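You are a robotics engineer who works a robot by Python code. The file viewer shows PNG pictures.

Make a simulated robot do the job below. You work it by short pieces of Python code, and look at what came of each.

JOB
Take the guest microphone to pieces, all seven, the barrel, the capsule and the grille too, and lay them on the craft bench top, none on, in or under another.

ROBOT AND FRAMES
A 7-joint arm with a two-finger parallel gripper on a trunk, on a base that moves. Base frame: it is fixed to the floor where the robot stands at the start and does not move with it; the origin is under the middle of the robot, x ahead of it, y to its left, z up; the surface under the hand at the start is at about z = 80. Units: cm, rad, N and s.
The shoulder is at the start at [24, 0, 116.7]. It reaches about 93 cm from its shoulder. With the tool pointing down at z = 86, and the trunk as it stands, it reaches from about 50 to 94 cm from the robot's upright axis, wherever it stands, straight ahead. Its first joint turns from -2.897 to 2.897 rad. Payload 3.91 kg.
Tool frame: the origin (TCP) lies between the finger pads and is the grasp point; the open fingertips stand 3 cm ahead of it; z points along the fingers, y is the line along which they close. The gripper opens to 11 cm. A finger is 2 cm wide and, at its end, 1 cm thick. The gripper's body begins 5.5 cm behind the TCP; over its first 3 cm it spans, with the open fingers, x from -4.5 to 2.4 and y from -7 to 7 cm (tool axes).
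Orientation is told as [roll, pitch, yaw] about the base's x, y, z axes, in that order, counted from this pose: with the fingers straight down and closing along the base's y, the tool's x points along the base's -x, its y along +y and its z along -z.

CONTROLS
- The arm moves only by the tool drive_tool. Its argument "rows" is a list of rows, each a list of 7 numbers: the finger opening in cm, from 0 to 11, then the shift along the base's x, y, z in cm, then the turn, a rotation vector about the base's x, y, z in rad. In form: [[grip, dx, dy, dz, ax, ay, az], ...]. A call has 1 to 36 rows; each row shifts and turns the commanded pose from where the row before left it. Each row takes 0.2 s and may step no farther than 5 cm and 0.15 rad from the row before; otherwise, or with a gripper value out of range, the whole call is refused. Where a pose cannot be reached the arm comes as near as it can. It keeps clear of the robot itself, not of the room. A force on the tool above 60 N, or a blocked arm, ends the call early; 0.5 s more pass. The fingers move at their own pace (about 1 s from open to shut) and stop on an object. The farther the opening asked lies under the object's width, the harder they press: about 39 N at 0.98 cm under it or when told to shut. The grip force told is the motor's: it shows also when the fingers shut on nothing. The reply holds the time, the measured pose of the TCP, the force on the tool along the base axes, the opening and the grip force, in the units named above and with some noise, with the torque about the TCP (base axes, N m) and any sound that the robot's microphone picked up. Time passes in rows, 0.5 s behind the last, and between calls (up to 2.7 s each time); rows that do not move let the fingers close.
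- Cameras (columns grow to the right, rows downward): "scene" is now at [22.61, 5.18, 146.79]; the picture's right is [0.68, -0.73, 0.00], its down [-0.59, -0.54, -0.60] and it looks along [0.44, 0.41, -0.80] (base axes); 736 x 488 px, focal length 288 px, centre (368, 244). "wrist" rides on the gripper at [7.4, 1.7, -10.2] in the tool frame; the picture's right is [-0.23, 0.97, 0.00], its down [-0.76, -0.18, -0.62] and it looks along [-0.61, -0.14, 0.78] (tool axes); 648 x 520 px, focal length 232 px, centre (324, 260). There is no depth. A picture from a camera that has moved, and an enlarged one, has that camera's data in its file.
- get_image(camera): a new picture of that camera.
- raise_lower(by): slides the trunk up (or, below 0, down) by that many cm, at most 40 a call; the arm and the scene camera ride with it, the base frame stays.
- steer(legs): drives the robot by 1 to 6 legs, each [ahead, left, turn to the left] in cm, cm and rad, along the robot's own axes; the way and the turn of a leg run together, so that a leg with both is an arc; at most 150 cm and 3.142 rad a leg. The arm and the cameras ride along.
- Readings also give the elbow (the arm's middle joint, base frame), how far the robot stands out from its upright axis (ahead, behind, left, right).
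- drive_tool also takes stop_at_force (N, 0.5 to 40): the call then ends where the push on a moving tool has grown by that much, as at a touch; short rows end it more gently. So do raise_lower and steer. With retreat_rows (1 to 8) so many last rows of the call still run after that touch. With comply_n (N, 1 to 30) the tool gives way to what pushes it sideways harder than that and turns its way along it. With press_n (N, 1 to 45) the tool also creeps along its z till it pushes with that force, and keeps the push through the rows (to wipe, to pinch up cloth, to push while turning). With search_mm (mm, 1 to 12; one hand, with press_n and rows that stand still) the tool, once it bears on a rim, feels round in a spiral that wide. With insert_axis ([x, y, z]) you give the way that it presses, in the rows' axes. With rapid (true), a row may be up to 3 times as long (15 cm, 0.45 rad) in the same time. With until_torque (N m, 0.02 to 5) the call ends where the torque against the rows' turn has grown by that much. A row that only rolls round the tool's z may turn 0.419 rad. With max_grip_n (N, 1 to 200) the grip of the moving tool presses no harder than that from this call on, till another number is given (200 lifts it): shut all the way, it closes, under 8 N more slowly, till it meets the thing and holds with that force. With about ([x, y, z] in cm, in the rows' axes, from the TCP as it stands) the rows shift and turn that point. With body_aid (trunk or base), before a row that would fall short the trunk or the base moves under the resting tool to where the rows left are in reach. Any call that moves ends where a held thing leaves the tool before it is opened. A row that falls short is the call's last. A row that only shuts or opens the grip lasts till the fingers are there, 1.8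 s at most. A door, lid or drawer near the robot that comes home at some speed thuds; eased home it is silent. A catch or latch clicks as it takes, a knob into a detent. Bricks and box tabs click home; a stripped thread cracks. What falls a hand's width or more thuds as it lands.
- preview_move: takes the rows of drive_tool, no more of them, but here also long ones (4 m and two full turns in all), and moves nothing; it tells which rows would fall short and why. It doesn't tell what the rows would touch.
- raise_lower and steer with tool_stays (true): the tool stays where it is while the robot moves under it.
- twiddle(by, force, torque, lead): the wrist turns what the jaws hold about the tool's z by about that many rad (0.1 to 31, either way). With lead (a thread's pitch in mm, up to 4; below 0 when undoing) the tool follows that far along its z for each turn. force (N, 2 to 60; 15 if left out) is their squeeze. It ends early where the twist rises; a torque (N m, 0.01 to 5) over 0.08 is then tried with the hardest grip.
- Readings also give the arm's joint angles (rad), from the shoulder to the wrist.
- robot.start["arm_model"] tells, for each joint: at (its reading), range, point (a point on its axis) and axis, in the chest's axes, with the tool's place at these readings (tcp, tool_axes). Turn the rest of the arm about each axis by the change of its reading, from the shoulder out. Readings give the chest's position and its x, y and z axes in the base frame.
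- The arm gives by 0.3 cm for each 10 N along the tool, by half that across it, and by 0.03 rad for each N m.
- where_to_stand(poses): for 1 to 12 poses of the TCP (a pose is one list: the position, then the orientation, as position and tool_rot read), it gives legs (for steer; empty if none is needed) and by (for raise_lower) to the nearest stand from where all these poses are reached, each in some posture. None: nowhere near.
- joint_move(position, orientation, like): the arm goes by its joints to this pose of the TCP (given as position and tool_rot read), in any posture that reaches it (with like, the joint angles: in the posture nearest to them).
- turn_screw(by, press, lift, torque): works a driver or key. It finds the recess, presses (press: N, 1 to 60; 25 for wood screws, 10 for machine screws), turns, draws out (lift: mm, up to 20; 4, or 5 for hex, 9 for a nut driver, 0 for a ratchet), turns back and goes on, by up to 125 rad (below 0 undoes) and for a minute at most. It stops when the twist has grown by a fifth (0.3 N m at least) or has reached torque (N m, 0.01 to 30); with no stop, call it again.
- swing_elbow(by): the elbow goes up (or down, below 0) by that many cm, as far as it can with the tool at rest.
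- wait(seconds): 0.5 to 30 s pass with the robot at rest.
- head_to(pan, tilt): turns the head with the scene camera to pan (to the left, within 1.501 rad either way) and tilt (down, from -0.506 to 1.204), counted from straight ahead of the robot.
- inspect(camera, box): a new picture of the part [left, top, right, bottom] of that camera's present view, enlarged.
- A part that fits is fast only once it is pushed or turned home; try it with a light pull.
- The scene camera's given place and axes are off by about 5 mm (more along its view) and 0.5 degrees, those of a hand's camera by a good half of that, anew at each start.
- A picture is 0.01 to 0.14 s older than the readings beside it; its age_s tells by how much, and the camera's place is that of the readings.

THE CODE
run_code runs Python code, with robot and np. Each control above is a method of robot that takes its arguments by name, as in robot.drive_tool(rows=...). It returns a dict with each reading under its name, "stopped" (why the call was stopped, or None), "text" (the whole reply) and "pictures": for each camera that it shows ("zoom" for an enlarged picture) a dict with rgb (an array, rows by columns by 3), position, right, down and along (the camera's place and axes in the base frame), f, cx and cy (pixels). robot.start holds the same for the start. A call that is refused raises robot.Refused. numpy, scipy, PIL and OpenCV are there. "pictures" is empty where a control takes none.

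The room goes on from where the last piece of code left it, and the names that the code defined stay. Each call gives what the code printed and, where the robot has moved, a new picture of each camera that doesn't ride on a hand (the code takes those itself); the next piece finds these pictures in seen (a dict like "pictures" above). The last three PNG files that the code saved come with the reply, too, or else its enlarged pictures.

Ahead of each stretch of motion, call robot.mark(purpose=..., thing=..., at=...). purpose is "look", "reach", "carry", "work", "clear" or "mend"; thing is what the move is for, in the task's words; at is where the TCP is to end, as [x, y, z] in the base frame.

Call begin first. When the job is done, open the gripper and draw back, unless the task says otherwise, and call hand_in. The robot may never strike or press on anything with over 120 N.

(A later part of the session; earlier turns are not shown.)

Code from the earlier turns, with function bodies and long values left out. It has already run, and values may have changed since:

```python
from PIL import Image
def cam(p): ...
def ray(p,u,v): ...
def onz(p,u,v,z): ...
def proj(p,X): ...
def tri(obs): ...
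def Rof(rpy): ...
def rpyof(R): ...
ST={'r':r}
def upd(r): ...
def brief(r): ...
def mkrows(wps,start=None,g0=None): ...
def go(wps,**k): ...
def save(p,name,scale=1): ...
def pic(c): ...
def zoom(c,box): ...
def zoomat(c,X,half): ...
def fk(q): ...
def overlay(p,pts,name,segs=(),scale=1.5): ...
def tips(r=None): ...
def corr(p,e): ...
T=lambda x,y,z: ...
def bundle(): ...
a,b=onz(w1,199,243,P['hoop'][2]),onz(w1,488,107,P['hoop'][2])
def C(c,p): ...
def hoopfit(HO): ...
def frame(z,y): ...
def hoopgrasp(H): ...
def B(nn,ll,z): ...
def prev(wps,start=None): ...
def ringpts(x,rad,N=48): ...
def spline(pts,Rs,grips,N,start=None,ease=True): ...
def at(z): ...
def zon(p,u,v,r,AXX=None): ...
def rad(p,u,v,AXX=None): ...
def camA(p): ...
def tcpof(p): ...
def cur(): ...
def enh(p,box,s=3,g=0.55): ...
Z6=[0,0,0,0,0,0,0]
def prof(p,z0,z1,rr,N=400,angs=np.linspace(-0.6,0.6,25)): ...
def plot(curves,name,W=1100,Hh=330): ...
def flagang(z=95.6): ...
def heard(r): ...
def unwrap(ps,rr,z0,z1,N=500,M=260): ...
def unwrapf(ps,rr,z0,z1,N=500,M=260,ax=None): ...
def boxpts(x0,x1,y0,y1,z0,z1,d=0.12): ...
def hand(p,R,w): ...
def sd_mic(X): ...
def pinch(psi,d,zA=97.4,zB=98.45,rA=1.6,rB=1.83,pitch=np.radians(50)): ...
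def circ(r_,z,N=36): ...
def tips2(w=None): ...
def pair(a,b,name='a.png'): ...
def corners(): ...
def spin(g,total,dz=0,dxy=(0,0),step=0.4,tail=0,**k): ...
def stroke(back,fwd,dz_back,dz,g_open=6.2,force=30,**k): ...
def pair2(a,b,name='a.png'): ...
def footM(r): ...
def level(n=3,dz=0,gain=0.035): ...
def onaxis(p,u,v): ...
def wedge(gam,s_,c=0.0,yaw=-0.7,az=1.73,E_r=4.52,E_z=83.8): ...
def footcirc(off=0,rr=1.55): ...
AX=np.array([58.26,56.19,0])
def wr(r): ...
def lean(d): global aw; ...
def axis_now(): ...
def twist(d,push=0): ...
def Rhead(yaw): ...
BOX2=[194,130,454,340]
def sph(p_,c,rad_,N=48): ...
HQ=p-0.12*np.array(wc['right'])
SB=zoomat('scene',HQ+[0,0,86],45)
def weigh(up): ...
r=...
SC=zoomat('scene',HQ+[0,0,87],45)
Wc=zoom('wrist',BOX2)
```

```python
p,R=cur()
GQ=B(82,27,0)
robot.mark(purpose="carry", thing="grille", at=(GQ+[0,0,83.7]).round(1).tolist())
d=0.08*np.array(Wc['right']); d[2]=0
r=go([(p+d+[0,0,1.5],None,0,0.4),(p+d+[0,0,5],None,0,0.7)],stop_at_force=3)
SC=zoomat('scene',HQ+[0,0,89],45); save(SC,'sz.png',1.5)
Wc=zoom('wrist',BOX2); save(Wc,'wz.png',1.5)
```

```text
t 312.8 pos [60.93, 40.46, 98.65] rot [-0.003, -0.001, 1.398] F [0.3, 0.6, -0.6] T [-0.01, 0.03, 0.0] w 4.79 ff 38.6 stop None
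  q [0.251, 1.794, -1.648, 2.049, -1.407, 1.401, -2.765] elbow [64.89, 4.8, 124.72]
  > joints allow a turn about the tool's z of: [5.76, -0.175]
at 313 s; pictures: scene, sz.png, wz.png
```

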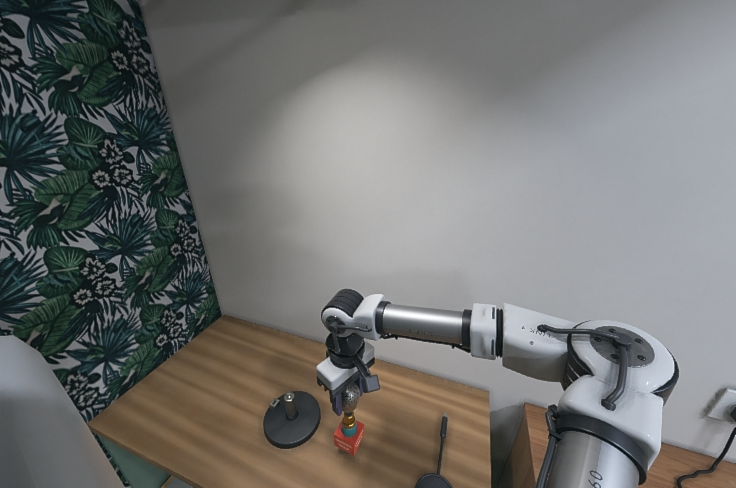

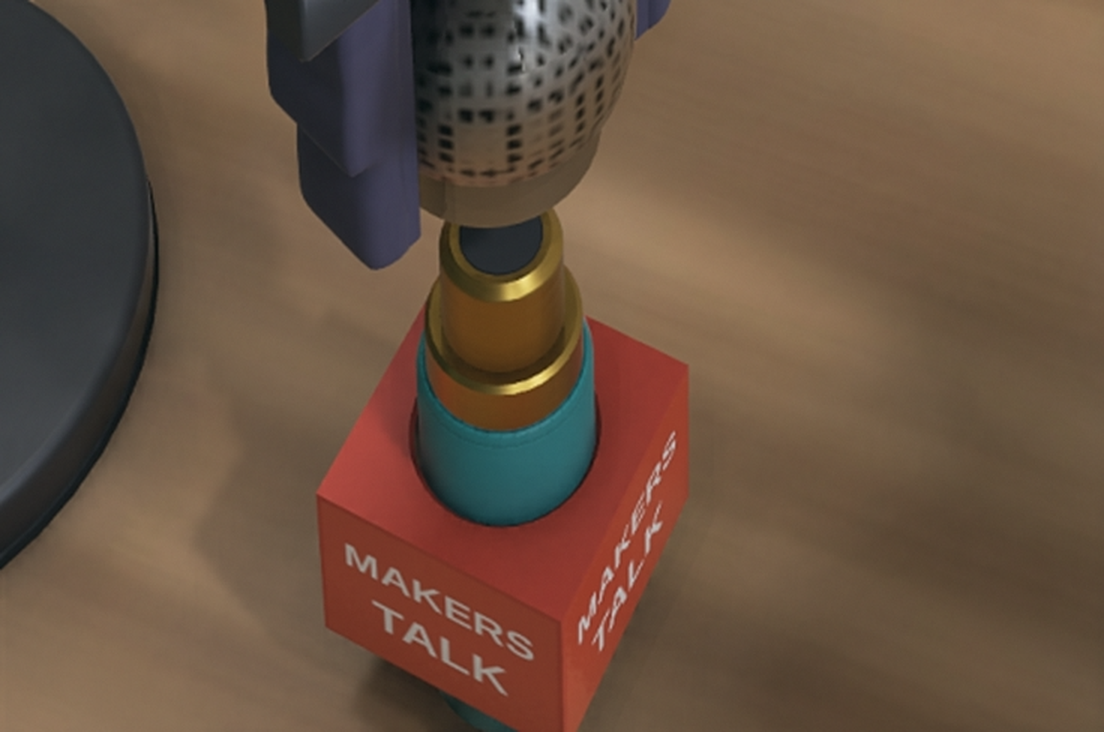

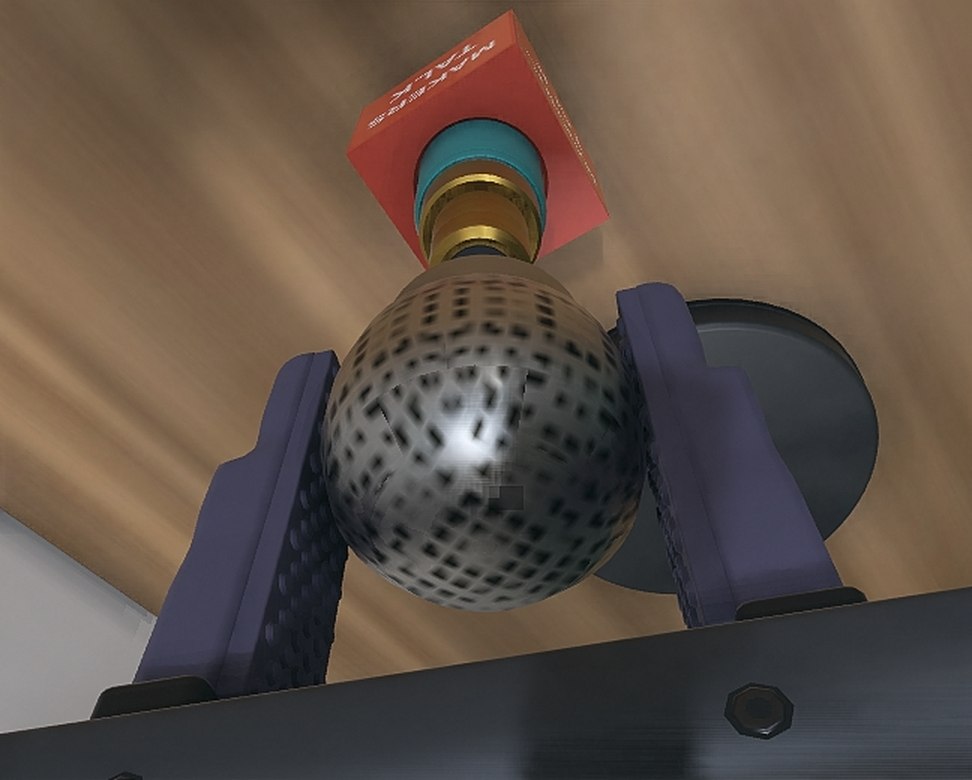

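```python
p,R=cur()
Rv=Rof([0,0,1.2])
rows,Ps,RR=spline([p+[4,2,0],GQ+[-1.5,-0.7,92],GQ+[0,0,85]],[(0.9,Rv)],[(0,0),(1,0)],12)
r=upd(robot.drive_tool(rows=rows)); brief(r)
r=go([(GQ+[0,0,83.2],Rv,0,0.2)],stop_at_force=3)
p,R=cur(); print(p)
SC=zoomat('scene',GQ+[0,0,83],45); save(SC,'sz.png',1.5)
SK=zoomat('scene',HQ+[0,0,88],42); Image.fromarray(enh(SK,(100,0,640,488),1.7,0.8)).save('b.png')
```

```text
max step 2.56 0.023 knots [0.   0.21 0.67 1.  ]
t 315.6 pos [72.89, 46.45, 85.11] rot [-0.003, -0.006, 1.2] F [0.5, 1.3, -1.3] T [0.0, 0.02, 0.03] w 4.79 ff 38.0 stop None
  q [0.037, 1.566, -1.861, 1.51, -1.564, 1.276, -2.868] elbow [65.74, 12.22, 115.65]
  > joints allow a turn about the tool's z of: [5.934, 0.0]
t 317.9 pos [72.8, 46.32, 83.72] rot [0.002, 0.0, 1.199] F [0.2, 1.2, -0.4] T [0.01, -0.02, -0.03] w 4.79 ff 39.3 stop stopped in row 9: the force on the tool changed by as much as was asked; the commanded pose now lies on the row's line, as far along as the tool got
  q [0.03, 1.546, -1.874, 1.496, -1.571, 1.267, -2.871] elbow [65.97, 12.66, 114.82]
  > joints allow a turn about the tool's z of: [5.76, 0.0]
  > stopped in row 9: the force on the tool changed by as much as was asked; the commanded pose now lies on the row's line, as far along as the tool got
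[72.61 46.23 83.88]
at 318 s; pictures: scene, sz.png, b.png
```

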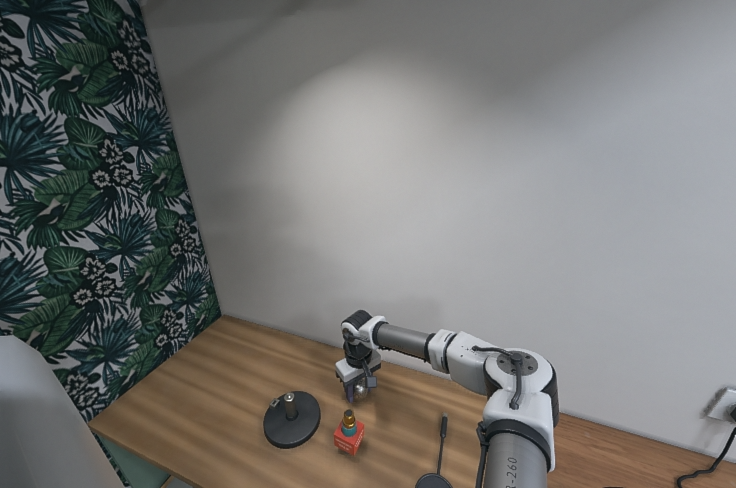

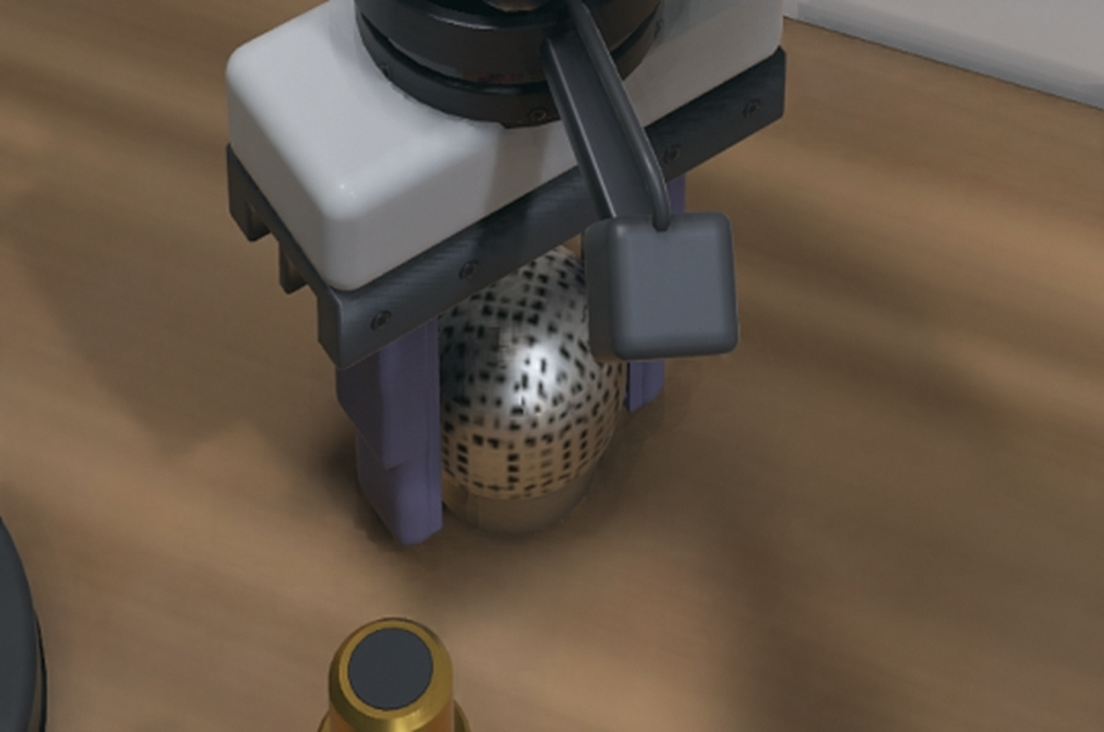

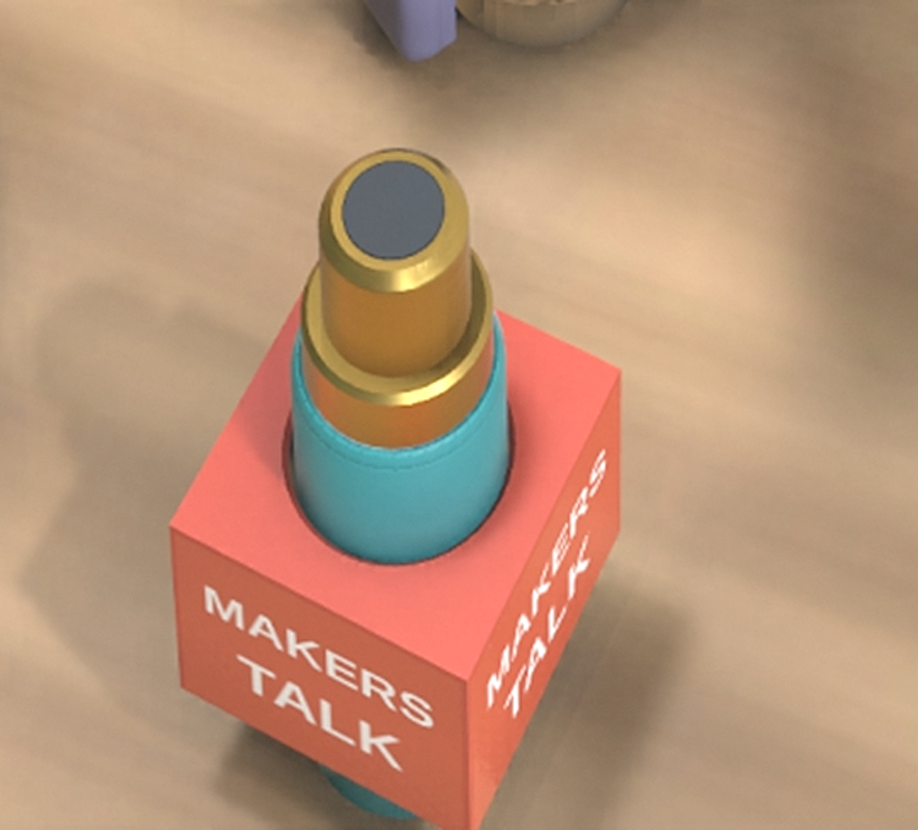

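```python
p,R=cur()
robot.mark(purpose="clear", thing="grille", at=(p+[0,0,6]).round(1).tolist())
r=upd(robot.drive_tool(rows=[[6.3,0,0,0,0,0,0],[6.3,0,0,1.0,0,0,0],[6.3,0,0,2.2,0,0,0],[6.3,0,0,3,0,0,0]]))
HQ=np.array([61.05,40.35,0])
robot.mark(purpose="reach", thing="capsule", at=(HQ+[0,0,93.1]).round(1).tolist())
p,R=cur(); Rv=Rof([0,0,0.3])
rows,Ps,RR=spline([p+[-2,-1,5.5],HQ+[3,1.5,97.5],HQ+[0,0,96.5]],[(0.9,Rv)],[(0,6.3),(0.3,6.3),(1,4)],11)
r=upd(robot.drive_tool(rows=rows)); brief(r)
p,R=cur(); print(p)
def circ2(c,r_,z,N=30): return [np.array([c[0]+r_*np.cos(q),c[1]+r_*np.sin(q),z]) for q in np.linspace(0,2*np.pi,N,endpoint=False)]
WK=zoomat('wrist',HQ+[0,0,90],70); overlay(C('w',WK),circ2(HQ,1.04,91.6)+circ2(HQ,1.75,86.75),'wz.png',tips2())
SK=zoomat('scene',HQ+[3,1,88],60); save(SK,'sz.png',1.5)
```

```text
max step 2.17 0.114 knots [0.   0.34 0.8  1.  ]
t 322.5 pos [60.94, 40.45, 96.44] rot [-0.002, 0.002, 0.299] F [-0.6, 1.1, -0.8] T [0.0, 0.01, 0.02] w 4.48 ff 0.1 stop None
  q [0.232, 1.815, -1.723, 2.047, -1.415, 1.328, -1.663] elbow [64.91, 5.5, 125.29]
  > joints allow a turn about the tool's z of: [4.712, -1.222]
[60.85 40.41 96.46]
at 322 s; pictures: scene, wz.png, sz.png
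```

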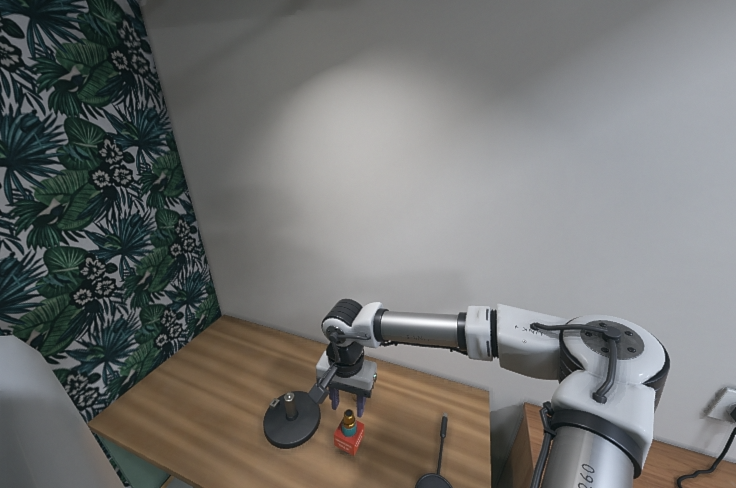

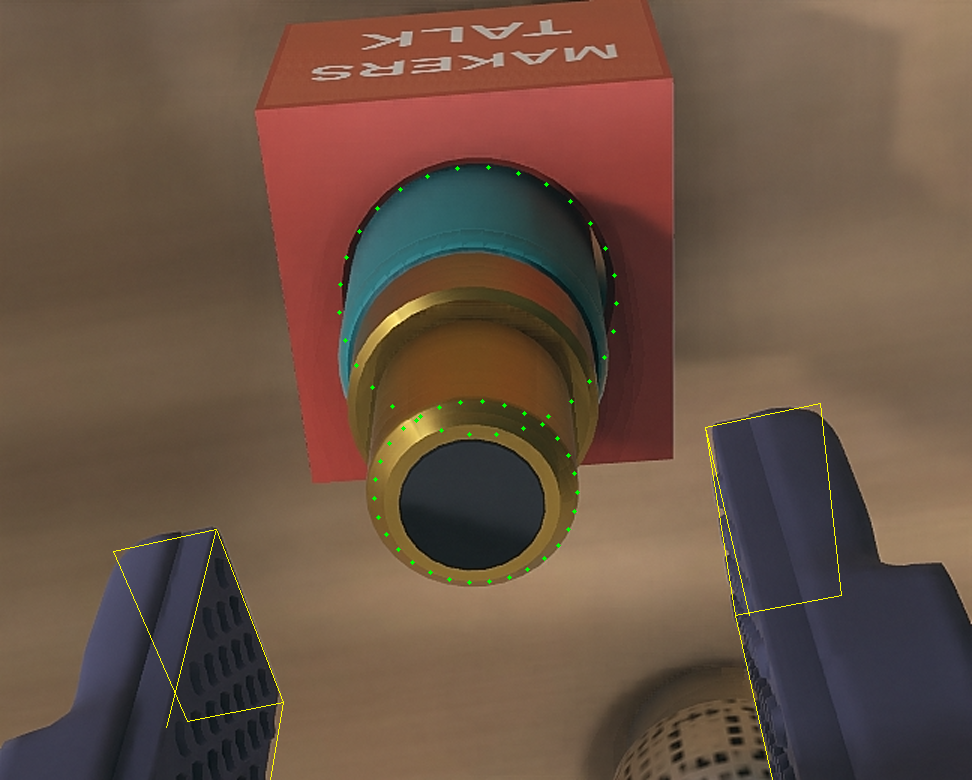

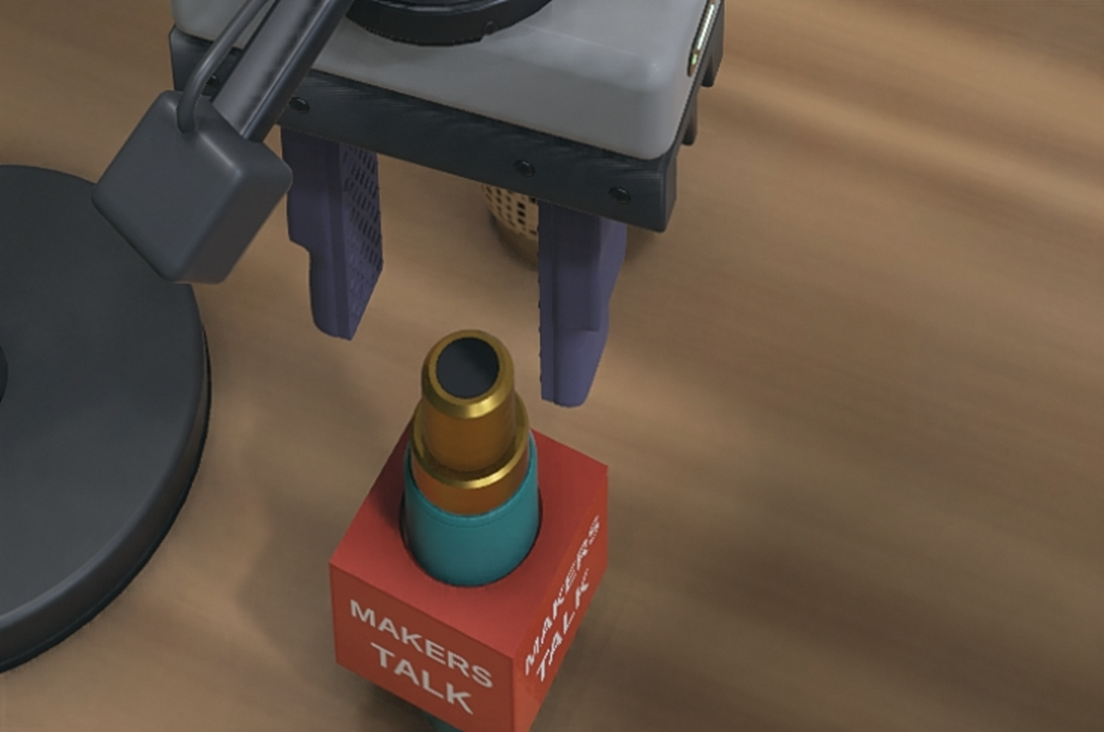

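```python
import inspect as _ins
w = robot.get_image(camera='wrist'); s = robot.get_image(camera='scene')
print(w['text'])
from PIL import Image
Image.fromarray(w['pictures']['wrist']['rgb']).resize((1296,1040)).save('w.png')
Image.fromarray(s['pictures']['scene']['rgb']).resize((1472,976)).save('s.png')
```

```text
taken
at 322 s; pictures: w.png, s.png
```

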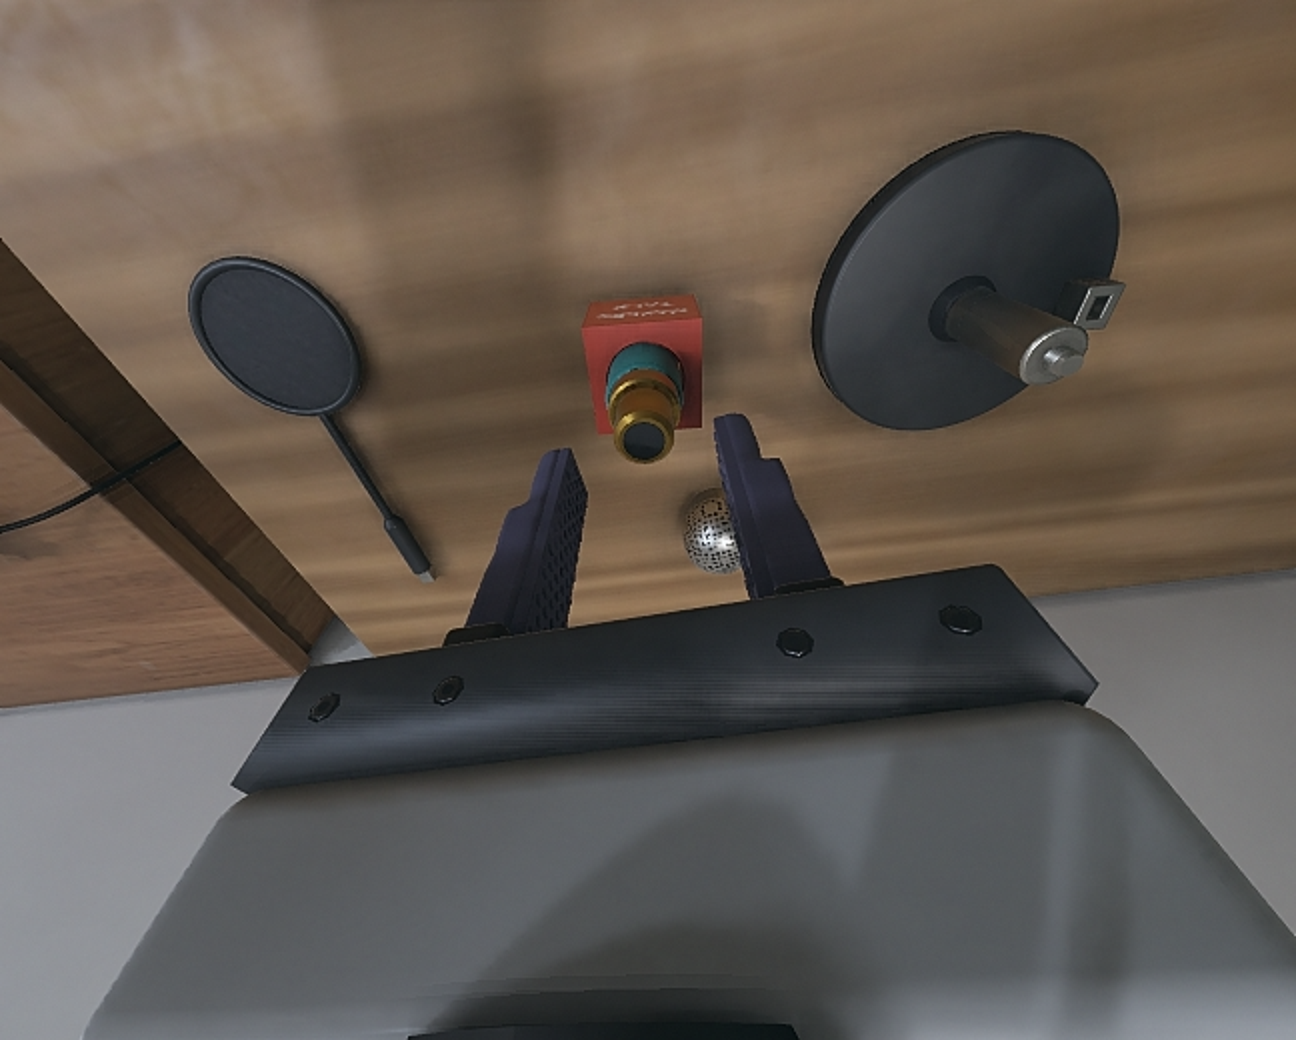

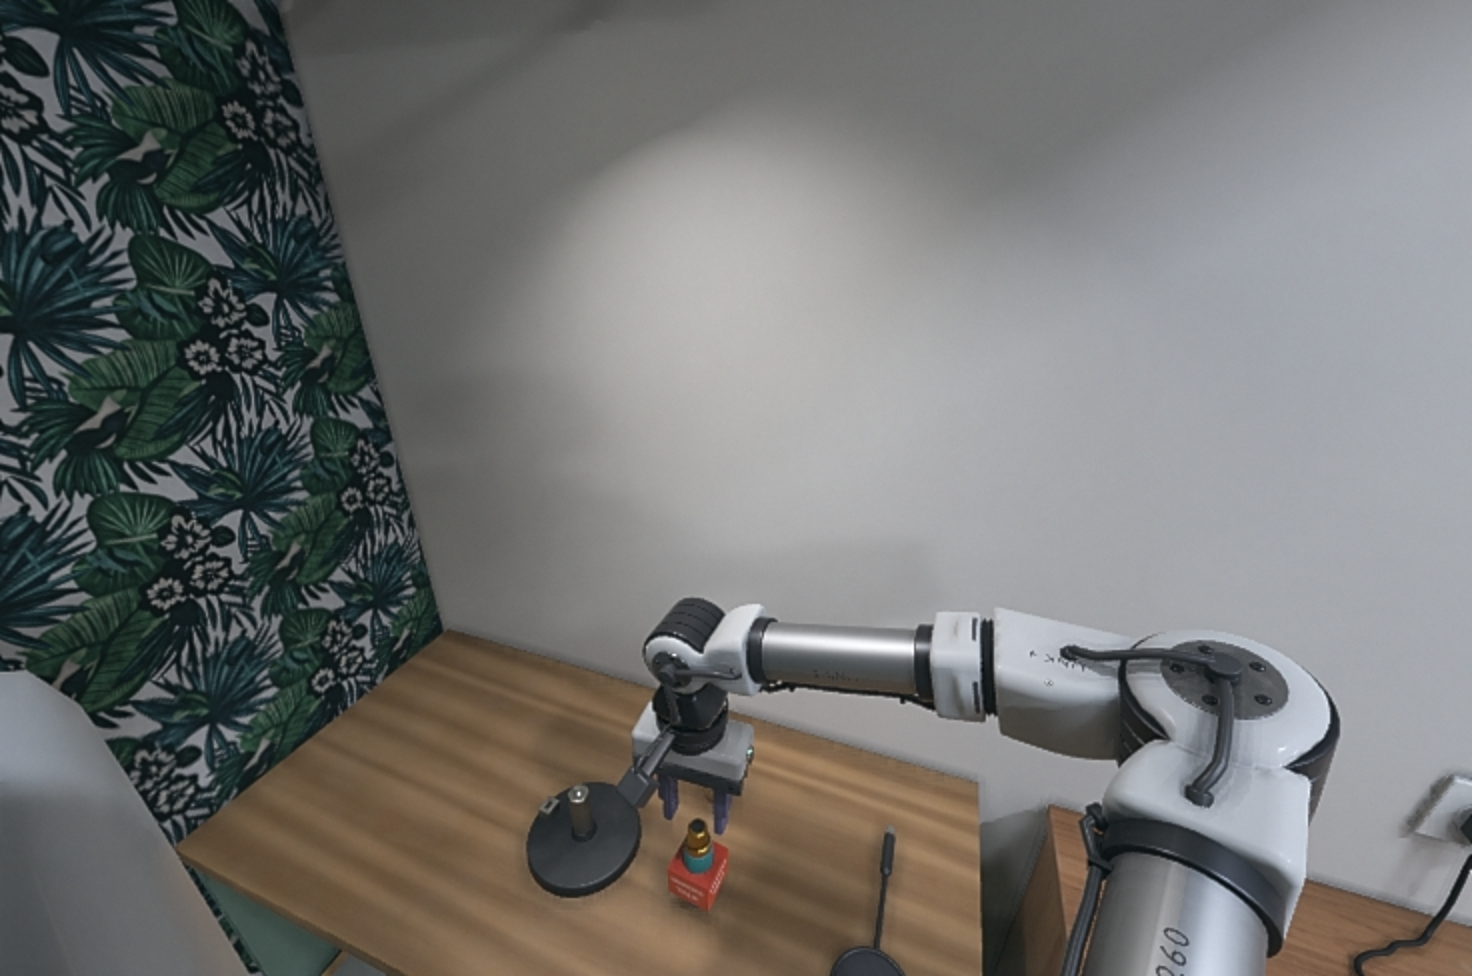

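```python
a=zoomat('wrist',np.r_[HQ,90],54); save(a,'a.png',1.5)
b=zoomat('scene',np.r_[HQ,88],45); save(b,'b.png',1.5)
print(HQ,cur(),ST['r']['joint angles'])
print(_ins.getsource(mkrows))
```

```text
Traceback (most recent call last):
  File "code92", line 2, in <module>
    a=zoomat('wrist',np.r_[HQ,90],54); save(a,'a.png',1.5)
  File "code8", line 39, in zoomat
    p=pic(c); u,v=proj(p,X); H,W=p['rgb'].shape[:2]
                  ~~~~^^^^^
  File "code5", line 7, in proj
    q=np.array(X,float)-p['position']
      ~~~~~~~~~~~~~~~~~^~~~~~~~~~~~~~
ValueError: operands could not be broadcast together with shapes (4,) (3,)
at 322 s; pictures: none, as the robot has not moved
```

```python
print(HQ,GQ,AX)
a=zoomat('wrist',np.r_[HQ[:2],90],54); save(a,'a.png',1.5)
b=zoomat('scene',np.r_[HQ[:2],88],45); save(b,'b.png',1.5)
print(HQ,cur(),ST['r']['joint angles'])
```

```text
[61.05 40.35  0.  ] [72.79 46.42  0.  ] [58.26 56.19  0.  ]
[61.05 40.35  0.  ] (array([60.85, 40.41, 96.46]), array([[-0.96, -0.29, -0.  ],
       [-0.29,  0.96, -0.  ],
       [ 0.  , -0.  , -1.  ]])) [0.232, 1.815, -1.723, 2.047, -1.415, 1.328, -1.663]
at 322 s; pictures: a.png, b.png
```

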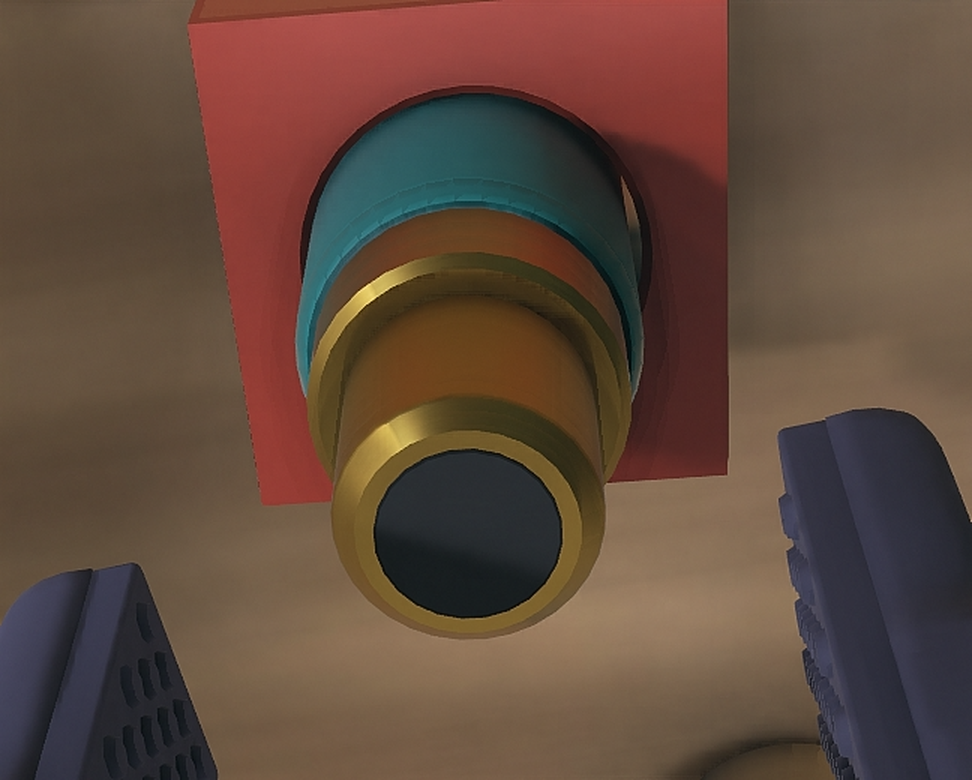

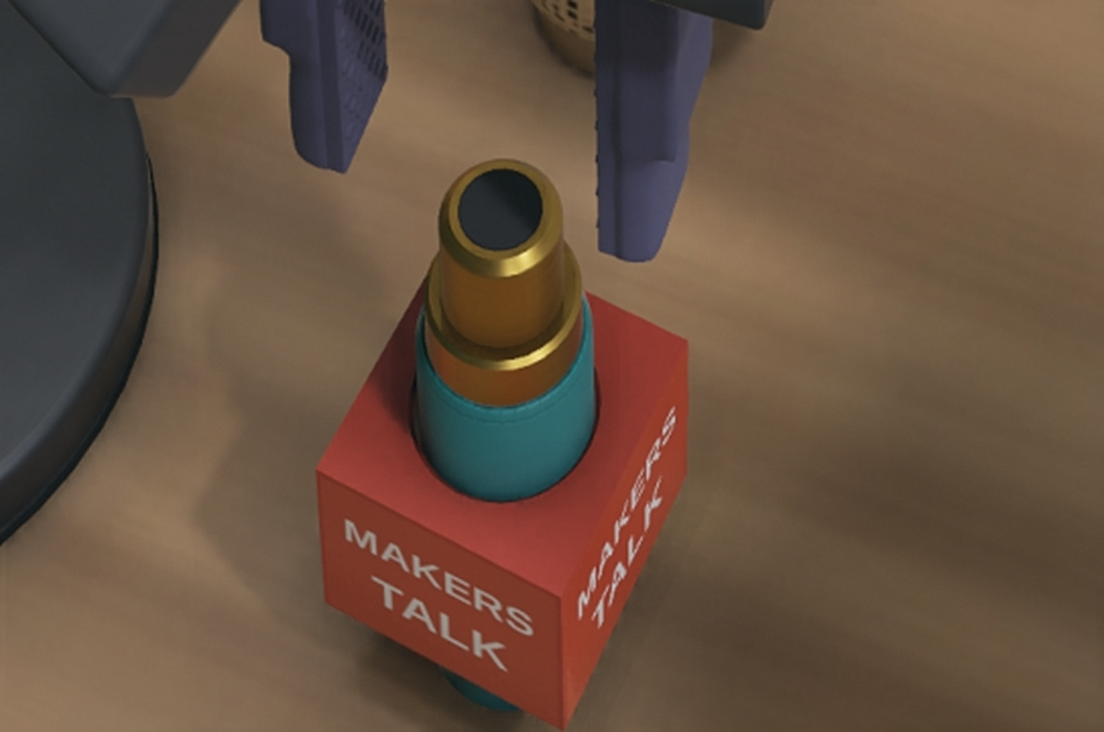

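```python
robot.mark(purpose="reach",thing="capsule",at=[61.05,40.35,93.1])
r=go([((61.05,40.35,95.0),None,3.4,1.5),((61.05,40.35,93.15),None,3.2,0.7)])
r=upd(robot.drive_tool(rows=[Z6],max_grip_n=25)); brief(r)
r=upd(robot.wait(seconds=0.5)); print(r['mean force'],r['ft_torque'])
a=zoomat('wrist',np.r_[HQ[:2],90],90); save(a,'a.png',1.5)
```

```text
t 323.9 pos [61.21, 40.38, 93.23] rot [-0.002, 0.003, 0.299] F [0.1, 0.3, 0.0] T [0.0, 0.01, -0.01] w 3.19 ff 0.1 stop None
  q [0.22, 1.773, -1.789, 2.037, -1.48, 1.29, -1.658] elbow [65.33, 5.68, 123.34]
  > joints allow a turn about the tool's z of: [4.712, -1.222]
t 324.9 pos [61.21, 40.4, 93.23] rot [-0.002, 0.003, 0.299] F [0.7, 0.0, -0.5] T [0.01, -0.03, 0.0] w 2.05 ff 22.6 stop None
  q [0.218, 1.773, -1.789, 2.037, -1.48, 1.29, -1.658] elbow [65.33, 5.68, 123.34]
  > mean force: [0.0, 0.07, -0.18]
  > joints allow a turn about the tool's z of: [4.712, -1.222]
[0.51, 0.32, 0.19] [0.0, 0.05, -0.01]
at 325 s; pictures: scene, a.png
```

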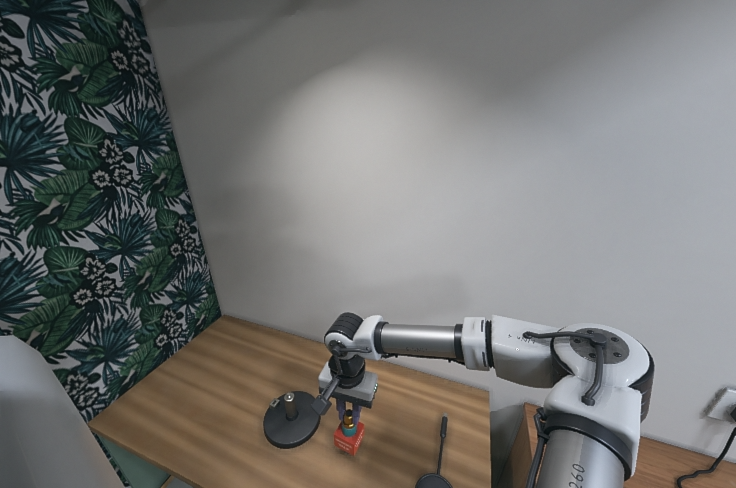

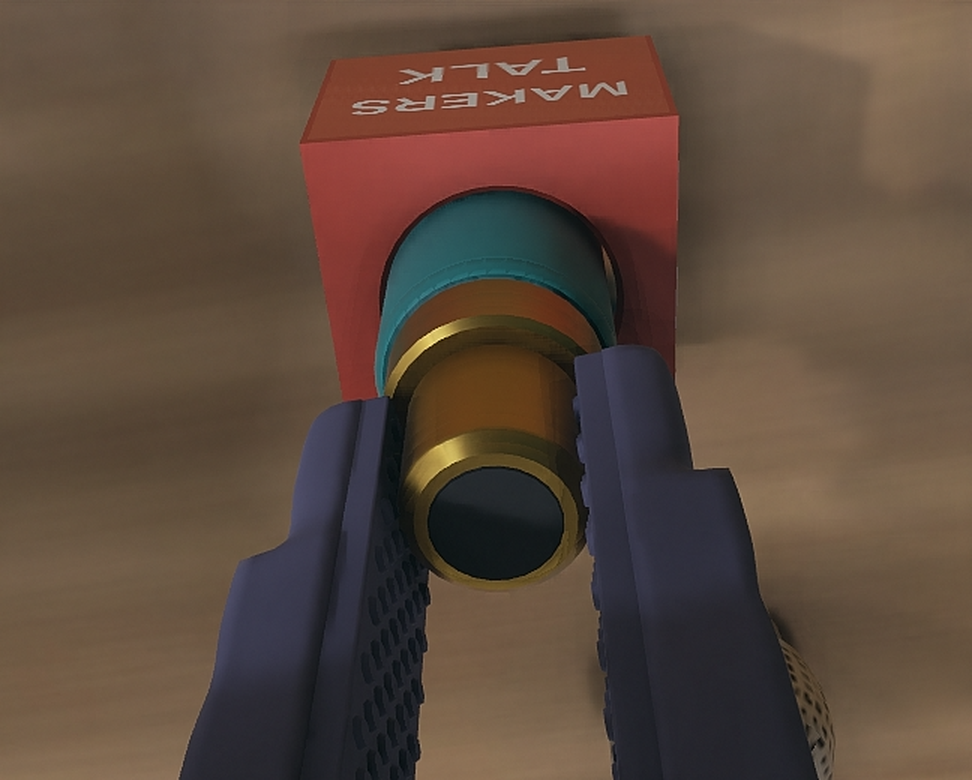

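```python
robot.mark(purpose="work",thing="capsule",at=[61.2,40.4,93.8])
r=weigh(0.6)
a=zoomat('wrist',np.r_[HQ[:2],90.6],90); save(a,'a.png',1.5)
b=zoomat('scene',np.r_[HQ[:2],87],45); save(b,'b.png',1.5)
```

```text
weigh [0.12, 0.07, -2.08] [61.21, 40.32, 93.63] [-0.002, 0.003, 0.299] None []
at 327 s; pictures: scene, a.png, b.png
```

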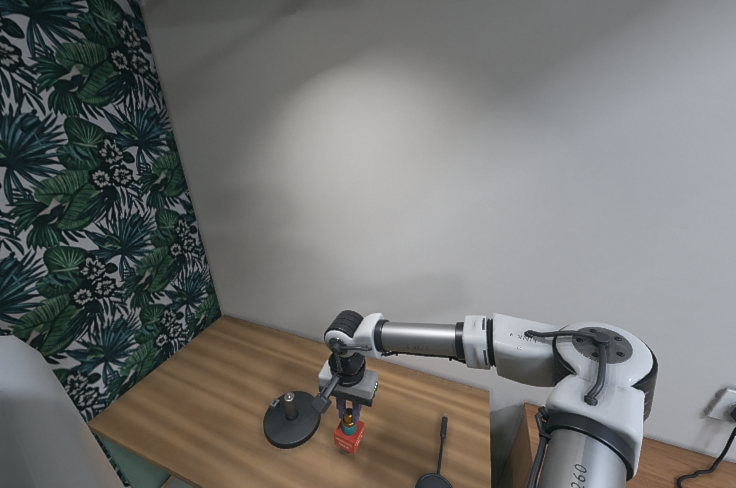

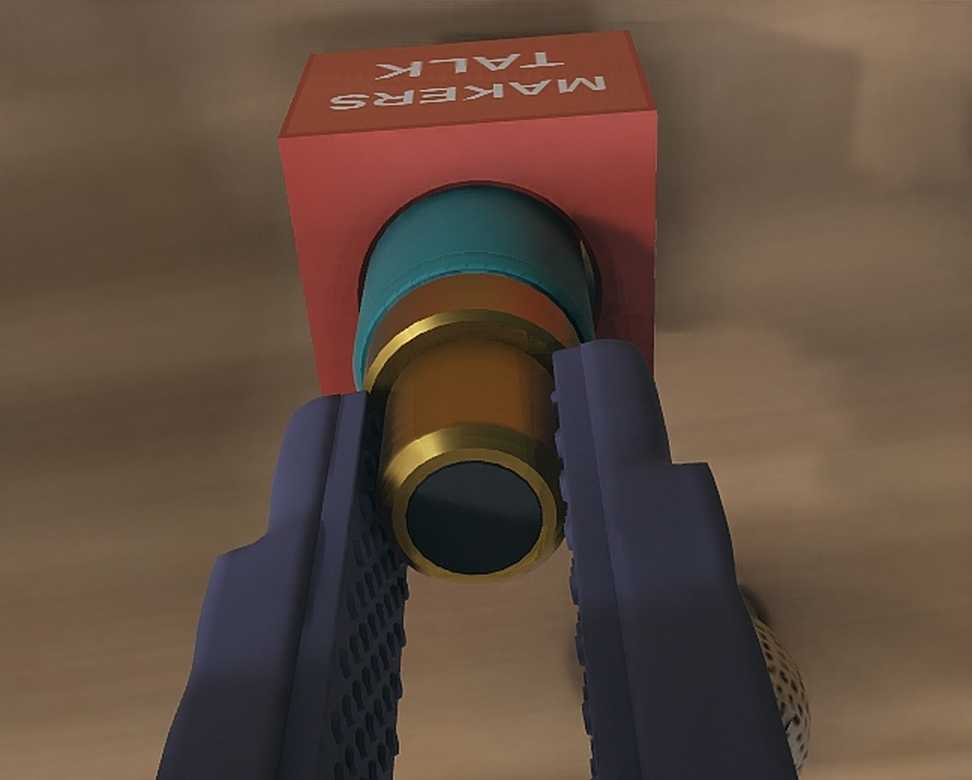

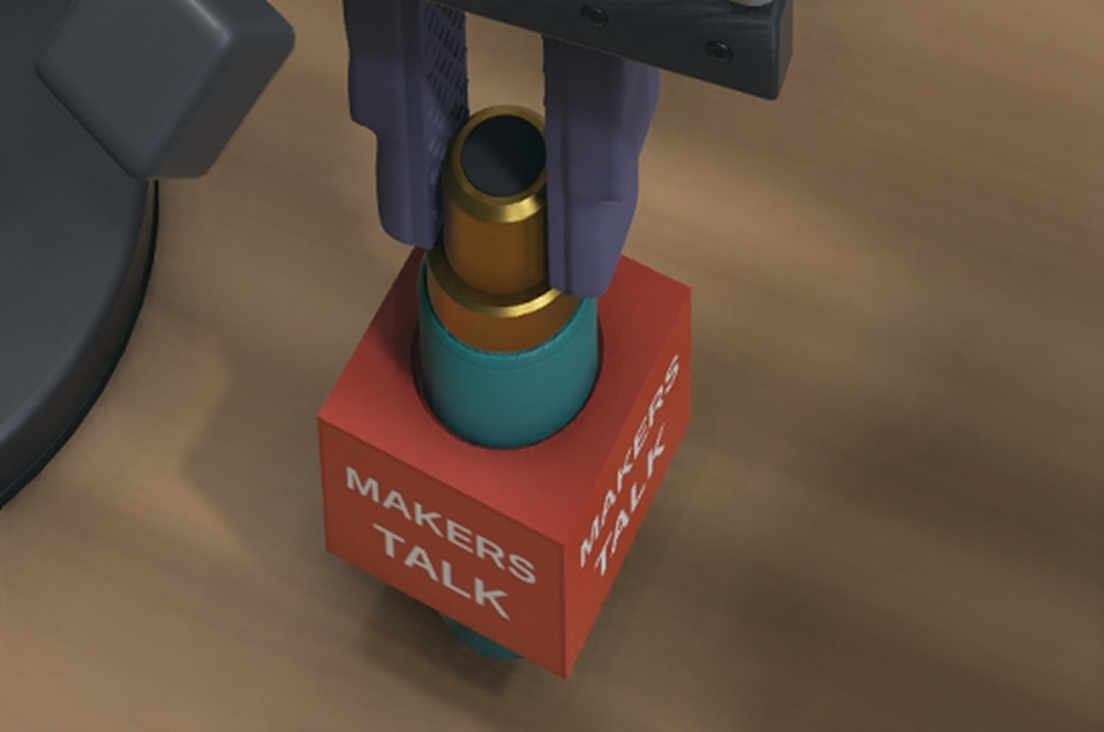

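```python
p,R=cur(); print(p,rpyof(R))
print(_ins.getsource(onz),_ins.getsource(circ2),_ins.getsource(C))
a=zoomat('wrist',np.r_[HQ[:2],90.6],70)
for z in (91.9,92.1,92.3):
    pass
pts=list(circ2(np.array([61.05,40.3,0]),0.65,92.1))+list(circ2(np.array([61.05,40.3,0]),1.36,90.1))+list(circ2(np.array([61.05,40.3,0]),1.55,89.2))+list(circ2(np.array([61.05,40.3,0]),1.75,87.15))
overlay(C('w',a),pts,'a.png')
```

```text
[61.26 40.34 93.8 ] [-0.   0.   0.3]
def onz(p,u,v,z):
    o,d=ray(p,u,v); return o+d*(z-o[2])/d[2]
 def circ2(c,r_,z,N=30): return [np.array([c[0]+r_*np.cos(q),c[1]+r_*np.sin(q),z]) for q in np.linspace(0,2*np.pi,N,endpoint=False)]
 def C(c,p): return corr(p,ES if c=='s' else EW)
at 327 s; pictures: a.png
```

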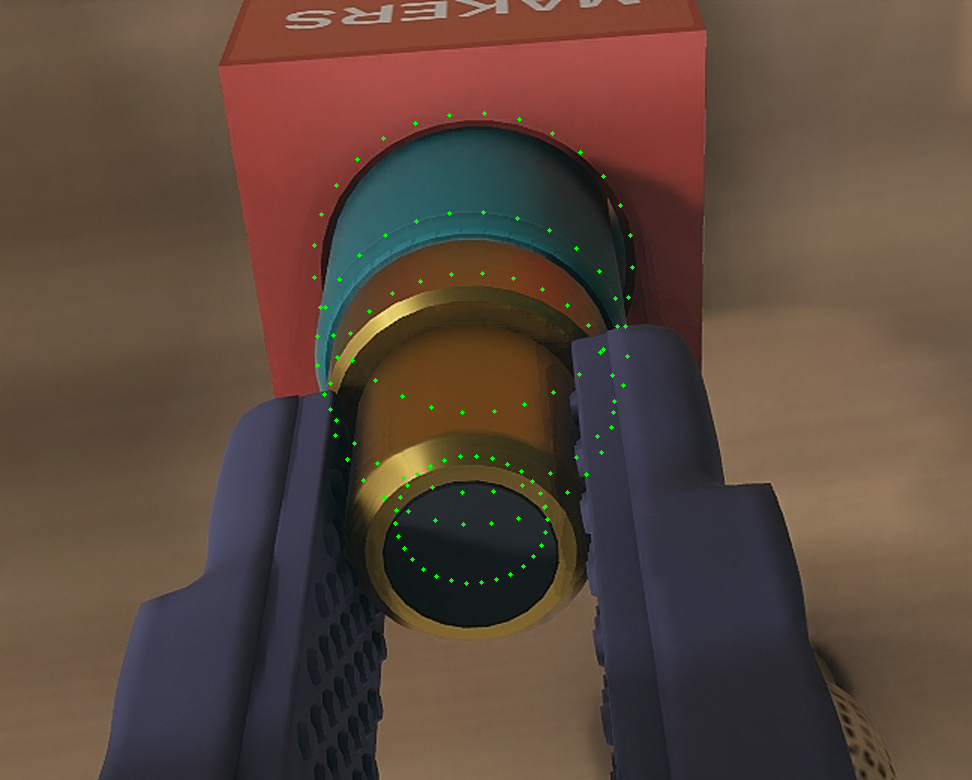

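```python
robot.mark(purpose="work",thing="capsule",at=[61.2,40.35,92.9])
r=upd(robot.drive_tool(rows=[[0,0,0,-0.35,0,0,0]]*4+[Z6]*2,max_grip_n=34)); brief(r)
a=zoomat('scene',np.r_[HQ[:2],87],45); save(a,'a.png',1.0)
```

```text
t 328.4 pos [61.2, 40.59, 93.2] rot [-0.002, 0.003, 0.301] F [-2.4, -1.3, 17.5] T [-0.14, 0.11, -0.03] w 2.05 ff 30.3 stop None
  q [0.215, 1.77, -1.791, 2.033, -1.48, 1.29, -1.66] elbow [65.18, 6.03, 123.38]
  > mean force: [-1.79, -1.36, 16.64]
  > joints allow a turn about the tool's z of: [4.712, -1.222]
at 328 s; pictures: scene, a.png
```

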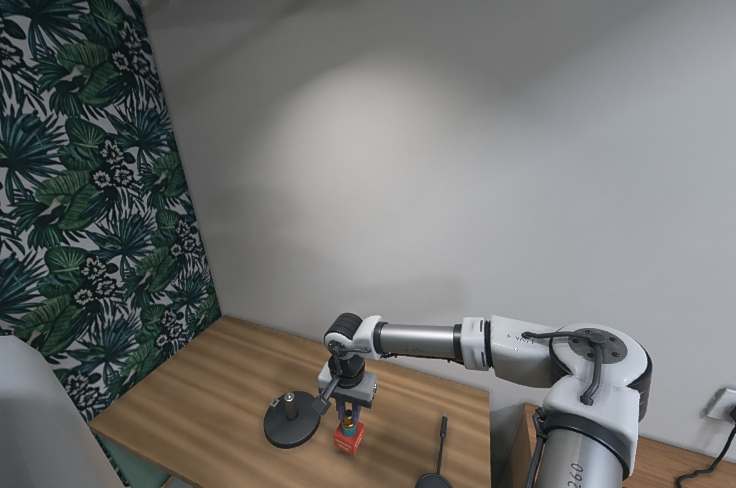

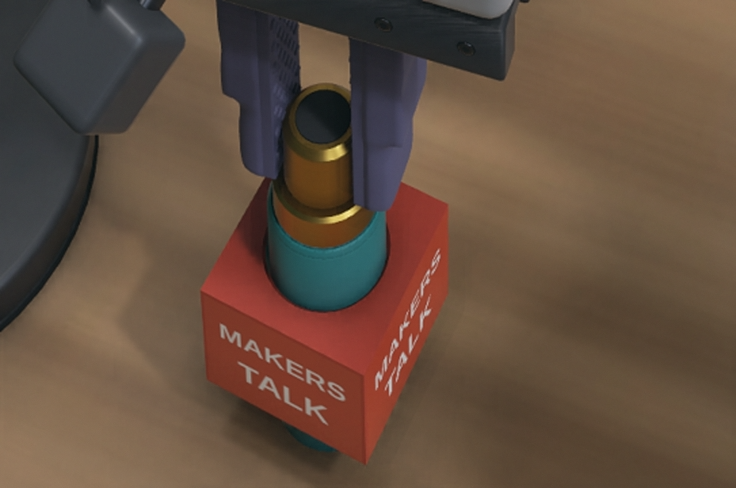

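```python
r=spin(0,1.05,step=0.15,dxy=(0,-0.1))
a=zoomat('scene',np.r_[HQ[:2],87],45); save(a,'a.png',1.0)
b=zoomat('wrist',np.r_[HQ[:2],89],90); save(b,'b.png',1.2)
```

```text
t 330.4 pos [61.08, 40.41, 93.07] rot [-0.002, -0.002, 1.349] F [-0.6, -1.3, 15.0] T [0.01, 0.04, -0.1] w 2.05 ff 30.4 stop None
  q [0.225, 1.745, -1.775, 2.039, -1.503, 1.312, -2.702] elbow [65.16, 5.54, 122.39]
  > joints allow a turn about the tool's z of: [5.76, -0.175]
at 330 s; pictures: scene, a.png, b.png
```

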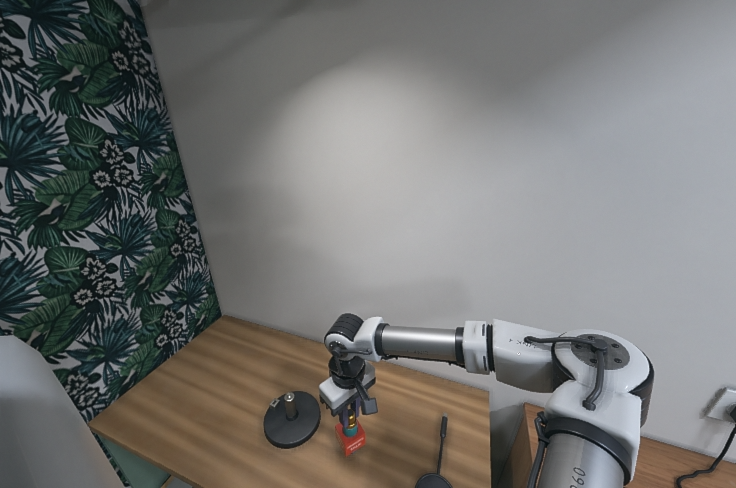

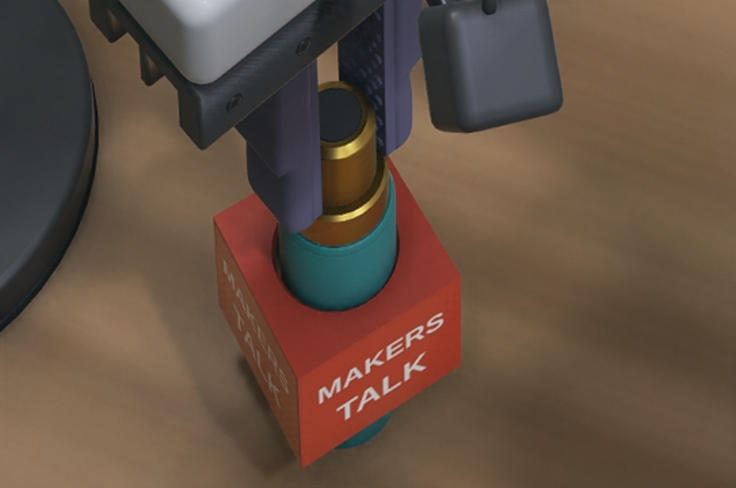

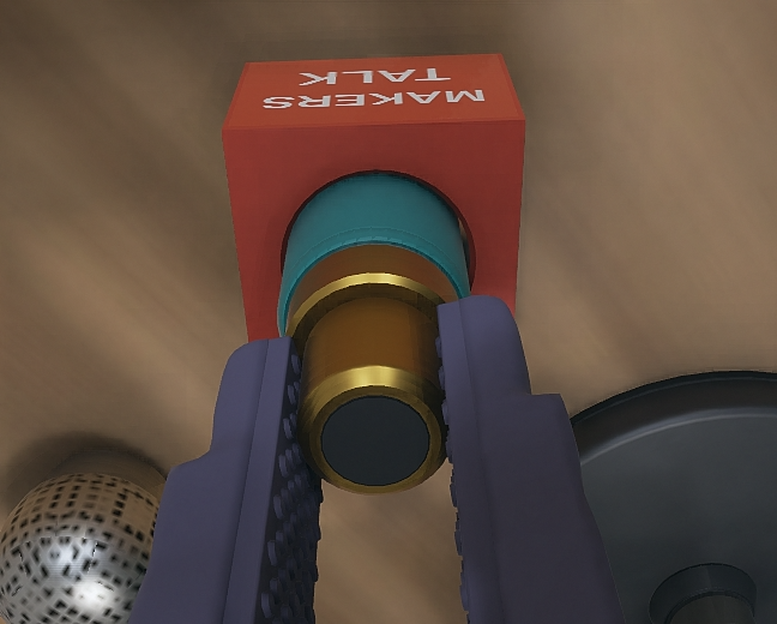

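```python
p,R=cur(); print(p,rpyof(R))
s1=zoomat('wrist',AX+[0,0,89],54)
pts=list(circ2(AX,1.17,88.9))+list(circ2(AX,0.5,89.9))
overlay(C('w',s1),pts,'a.png')
c1=zoomat('wrist',np.r_[p[:2],90.3],54)
pts=list(circ2(p,0.72,91.7))+list(circ2(p,1.36,89.7))+list(circ2(p,1.55,88.8))
overlay(C('w',c1),pts,'b.png')
save(pic('wrist'),'c.png',1.5)
```

```text
[61.17 40.44 93.12] [-0.    0.    1.35]
at 330 s; pictures: a.png, b.png, c.png
```

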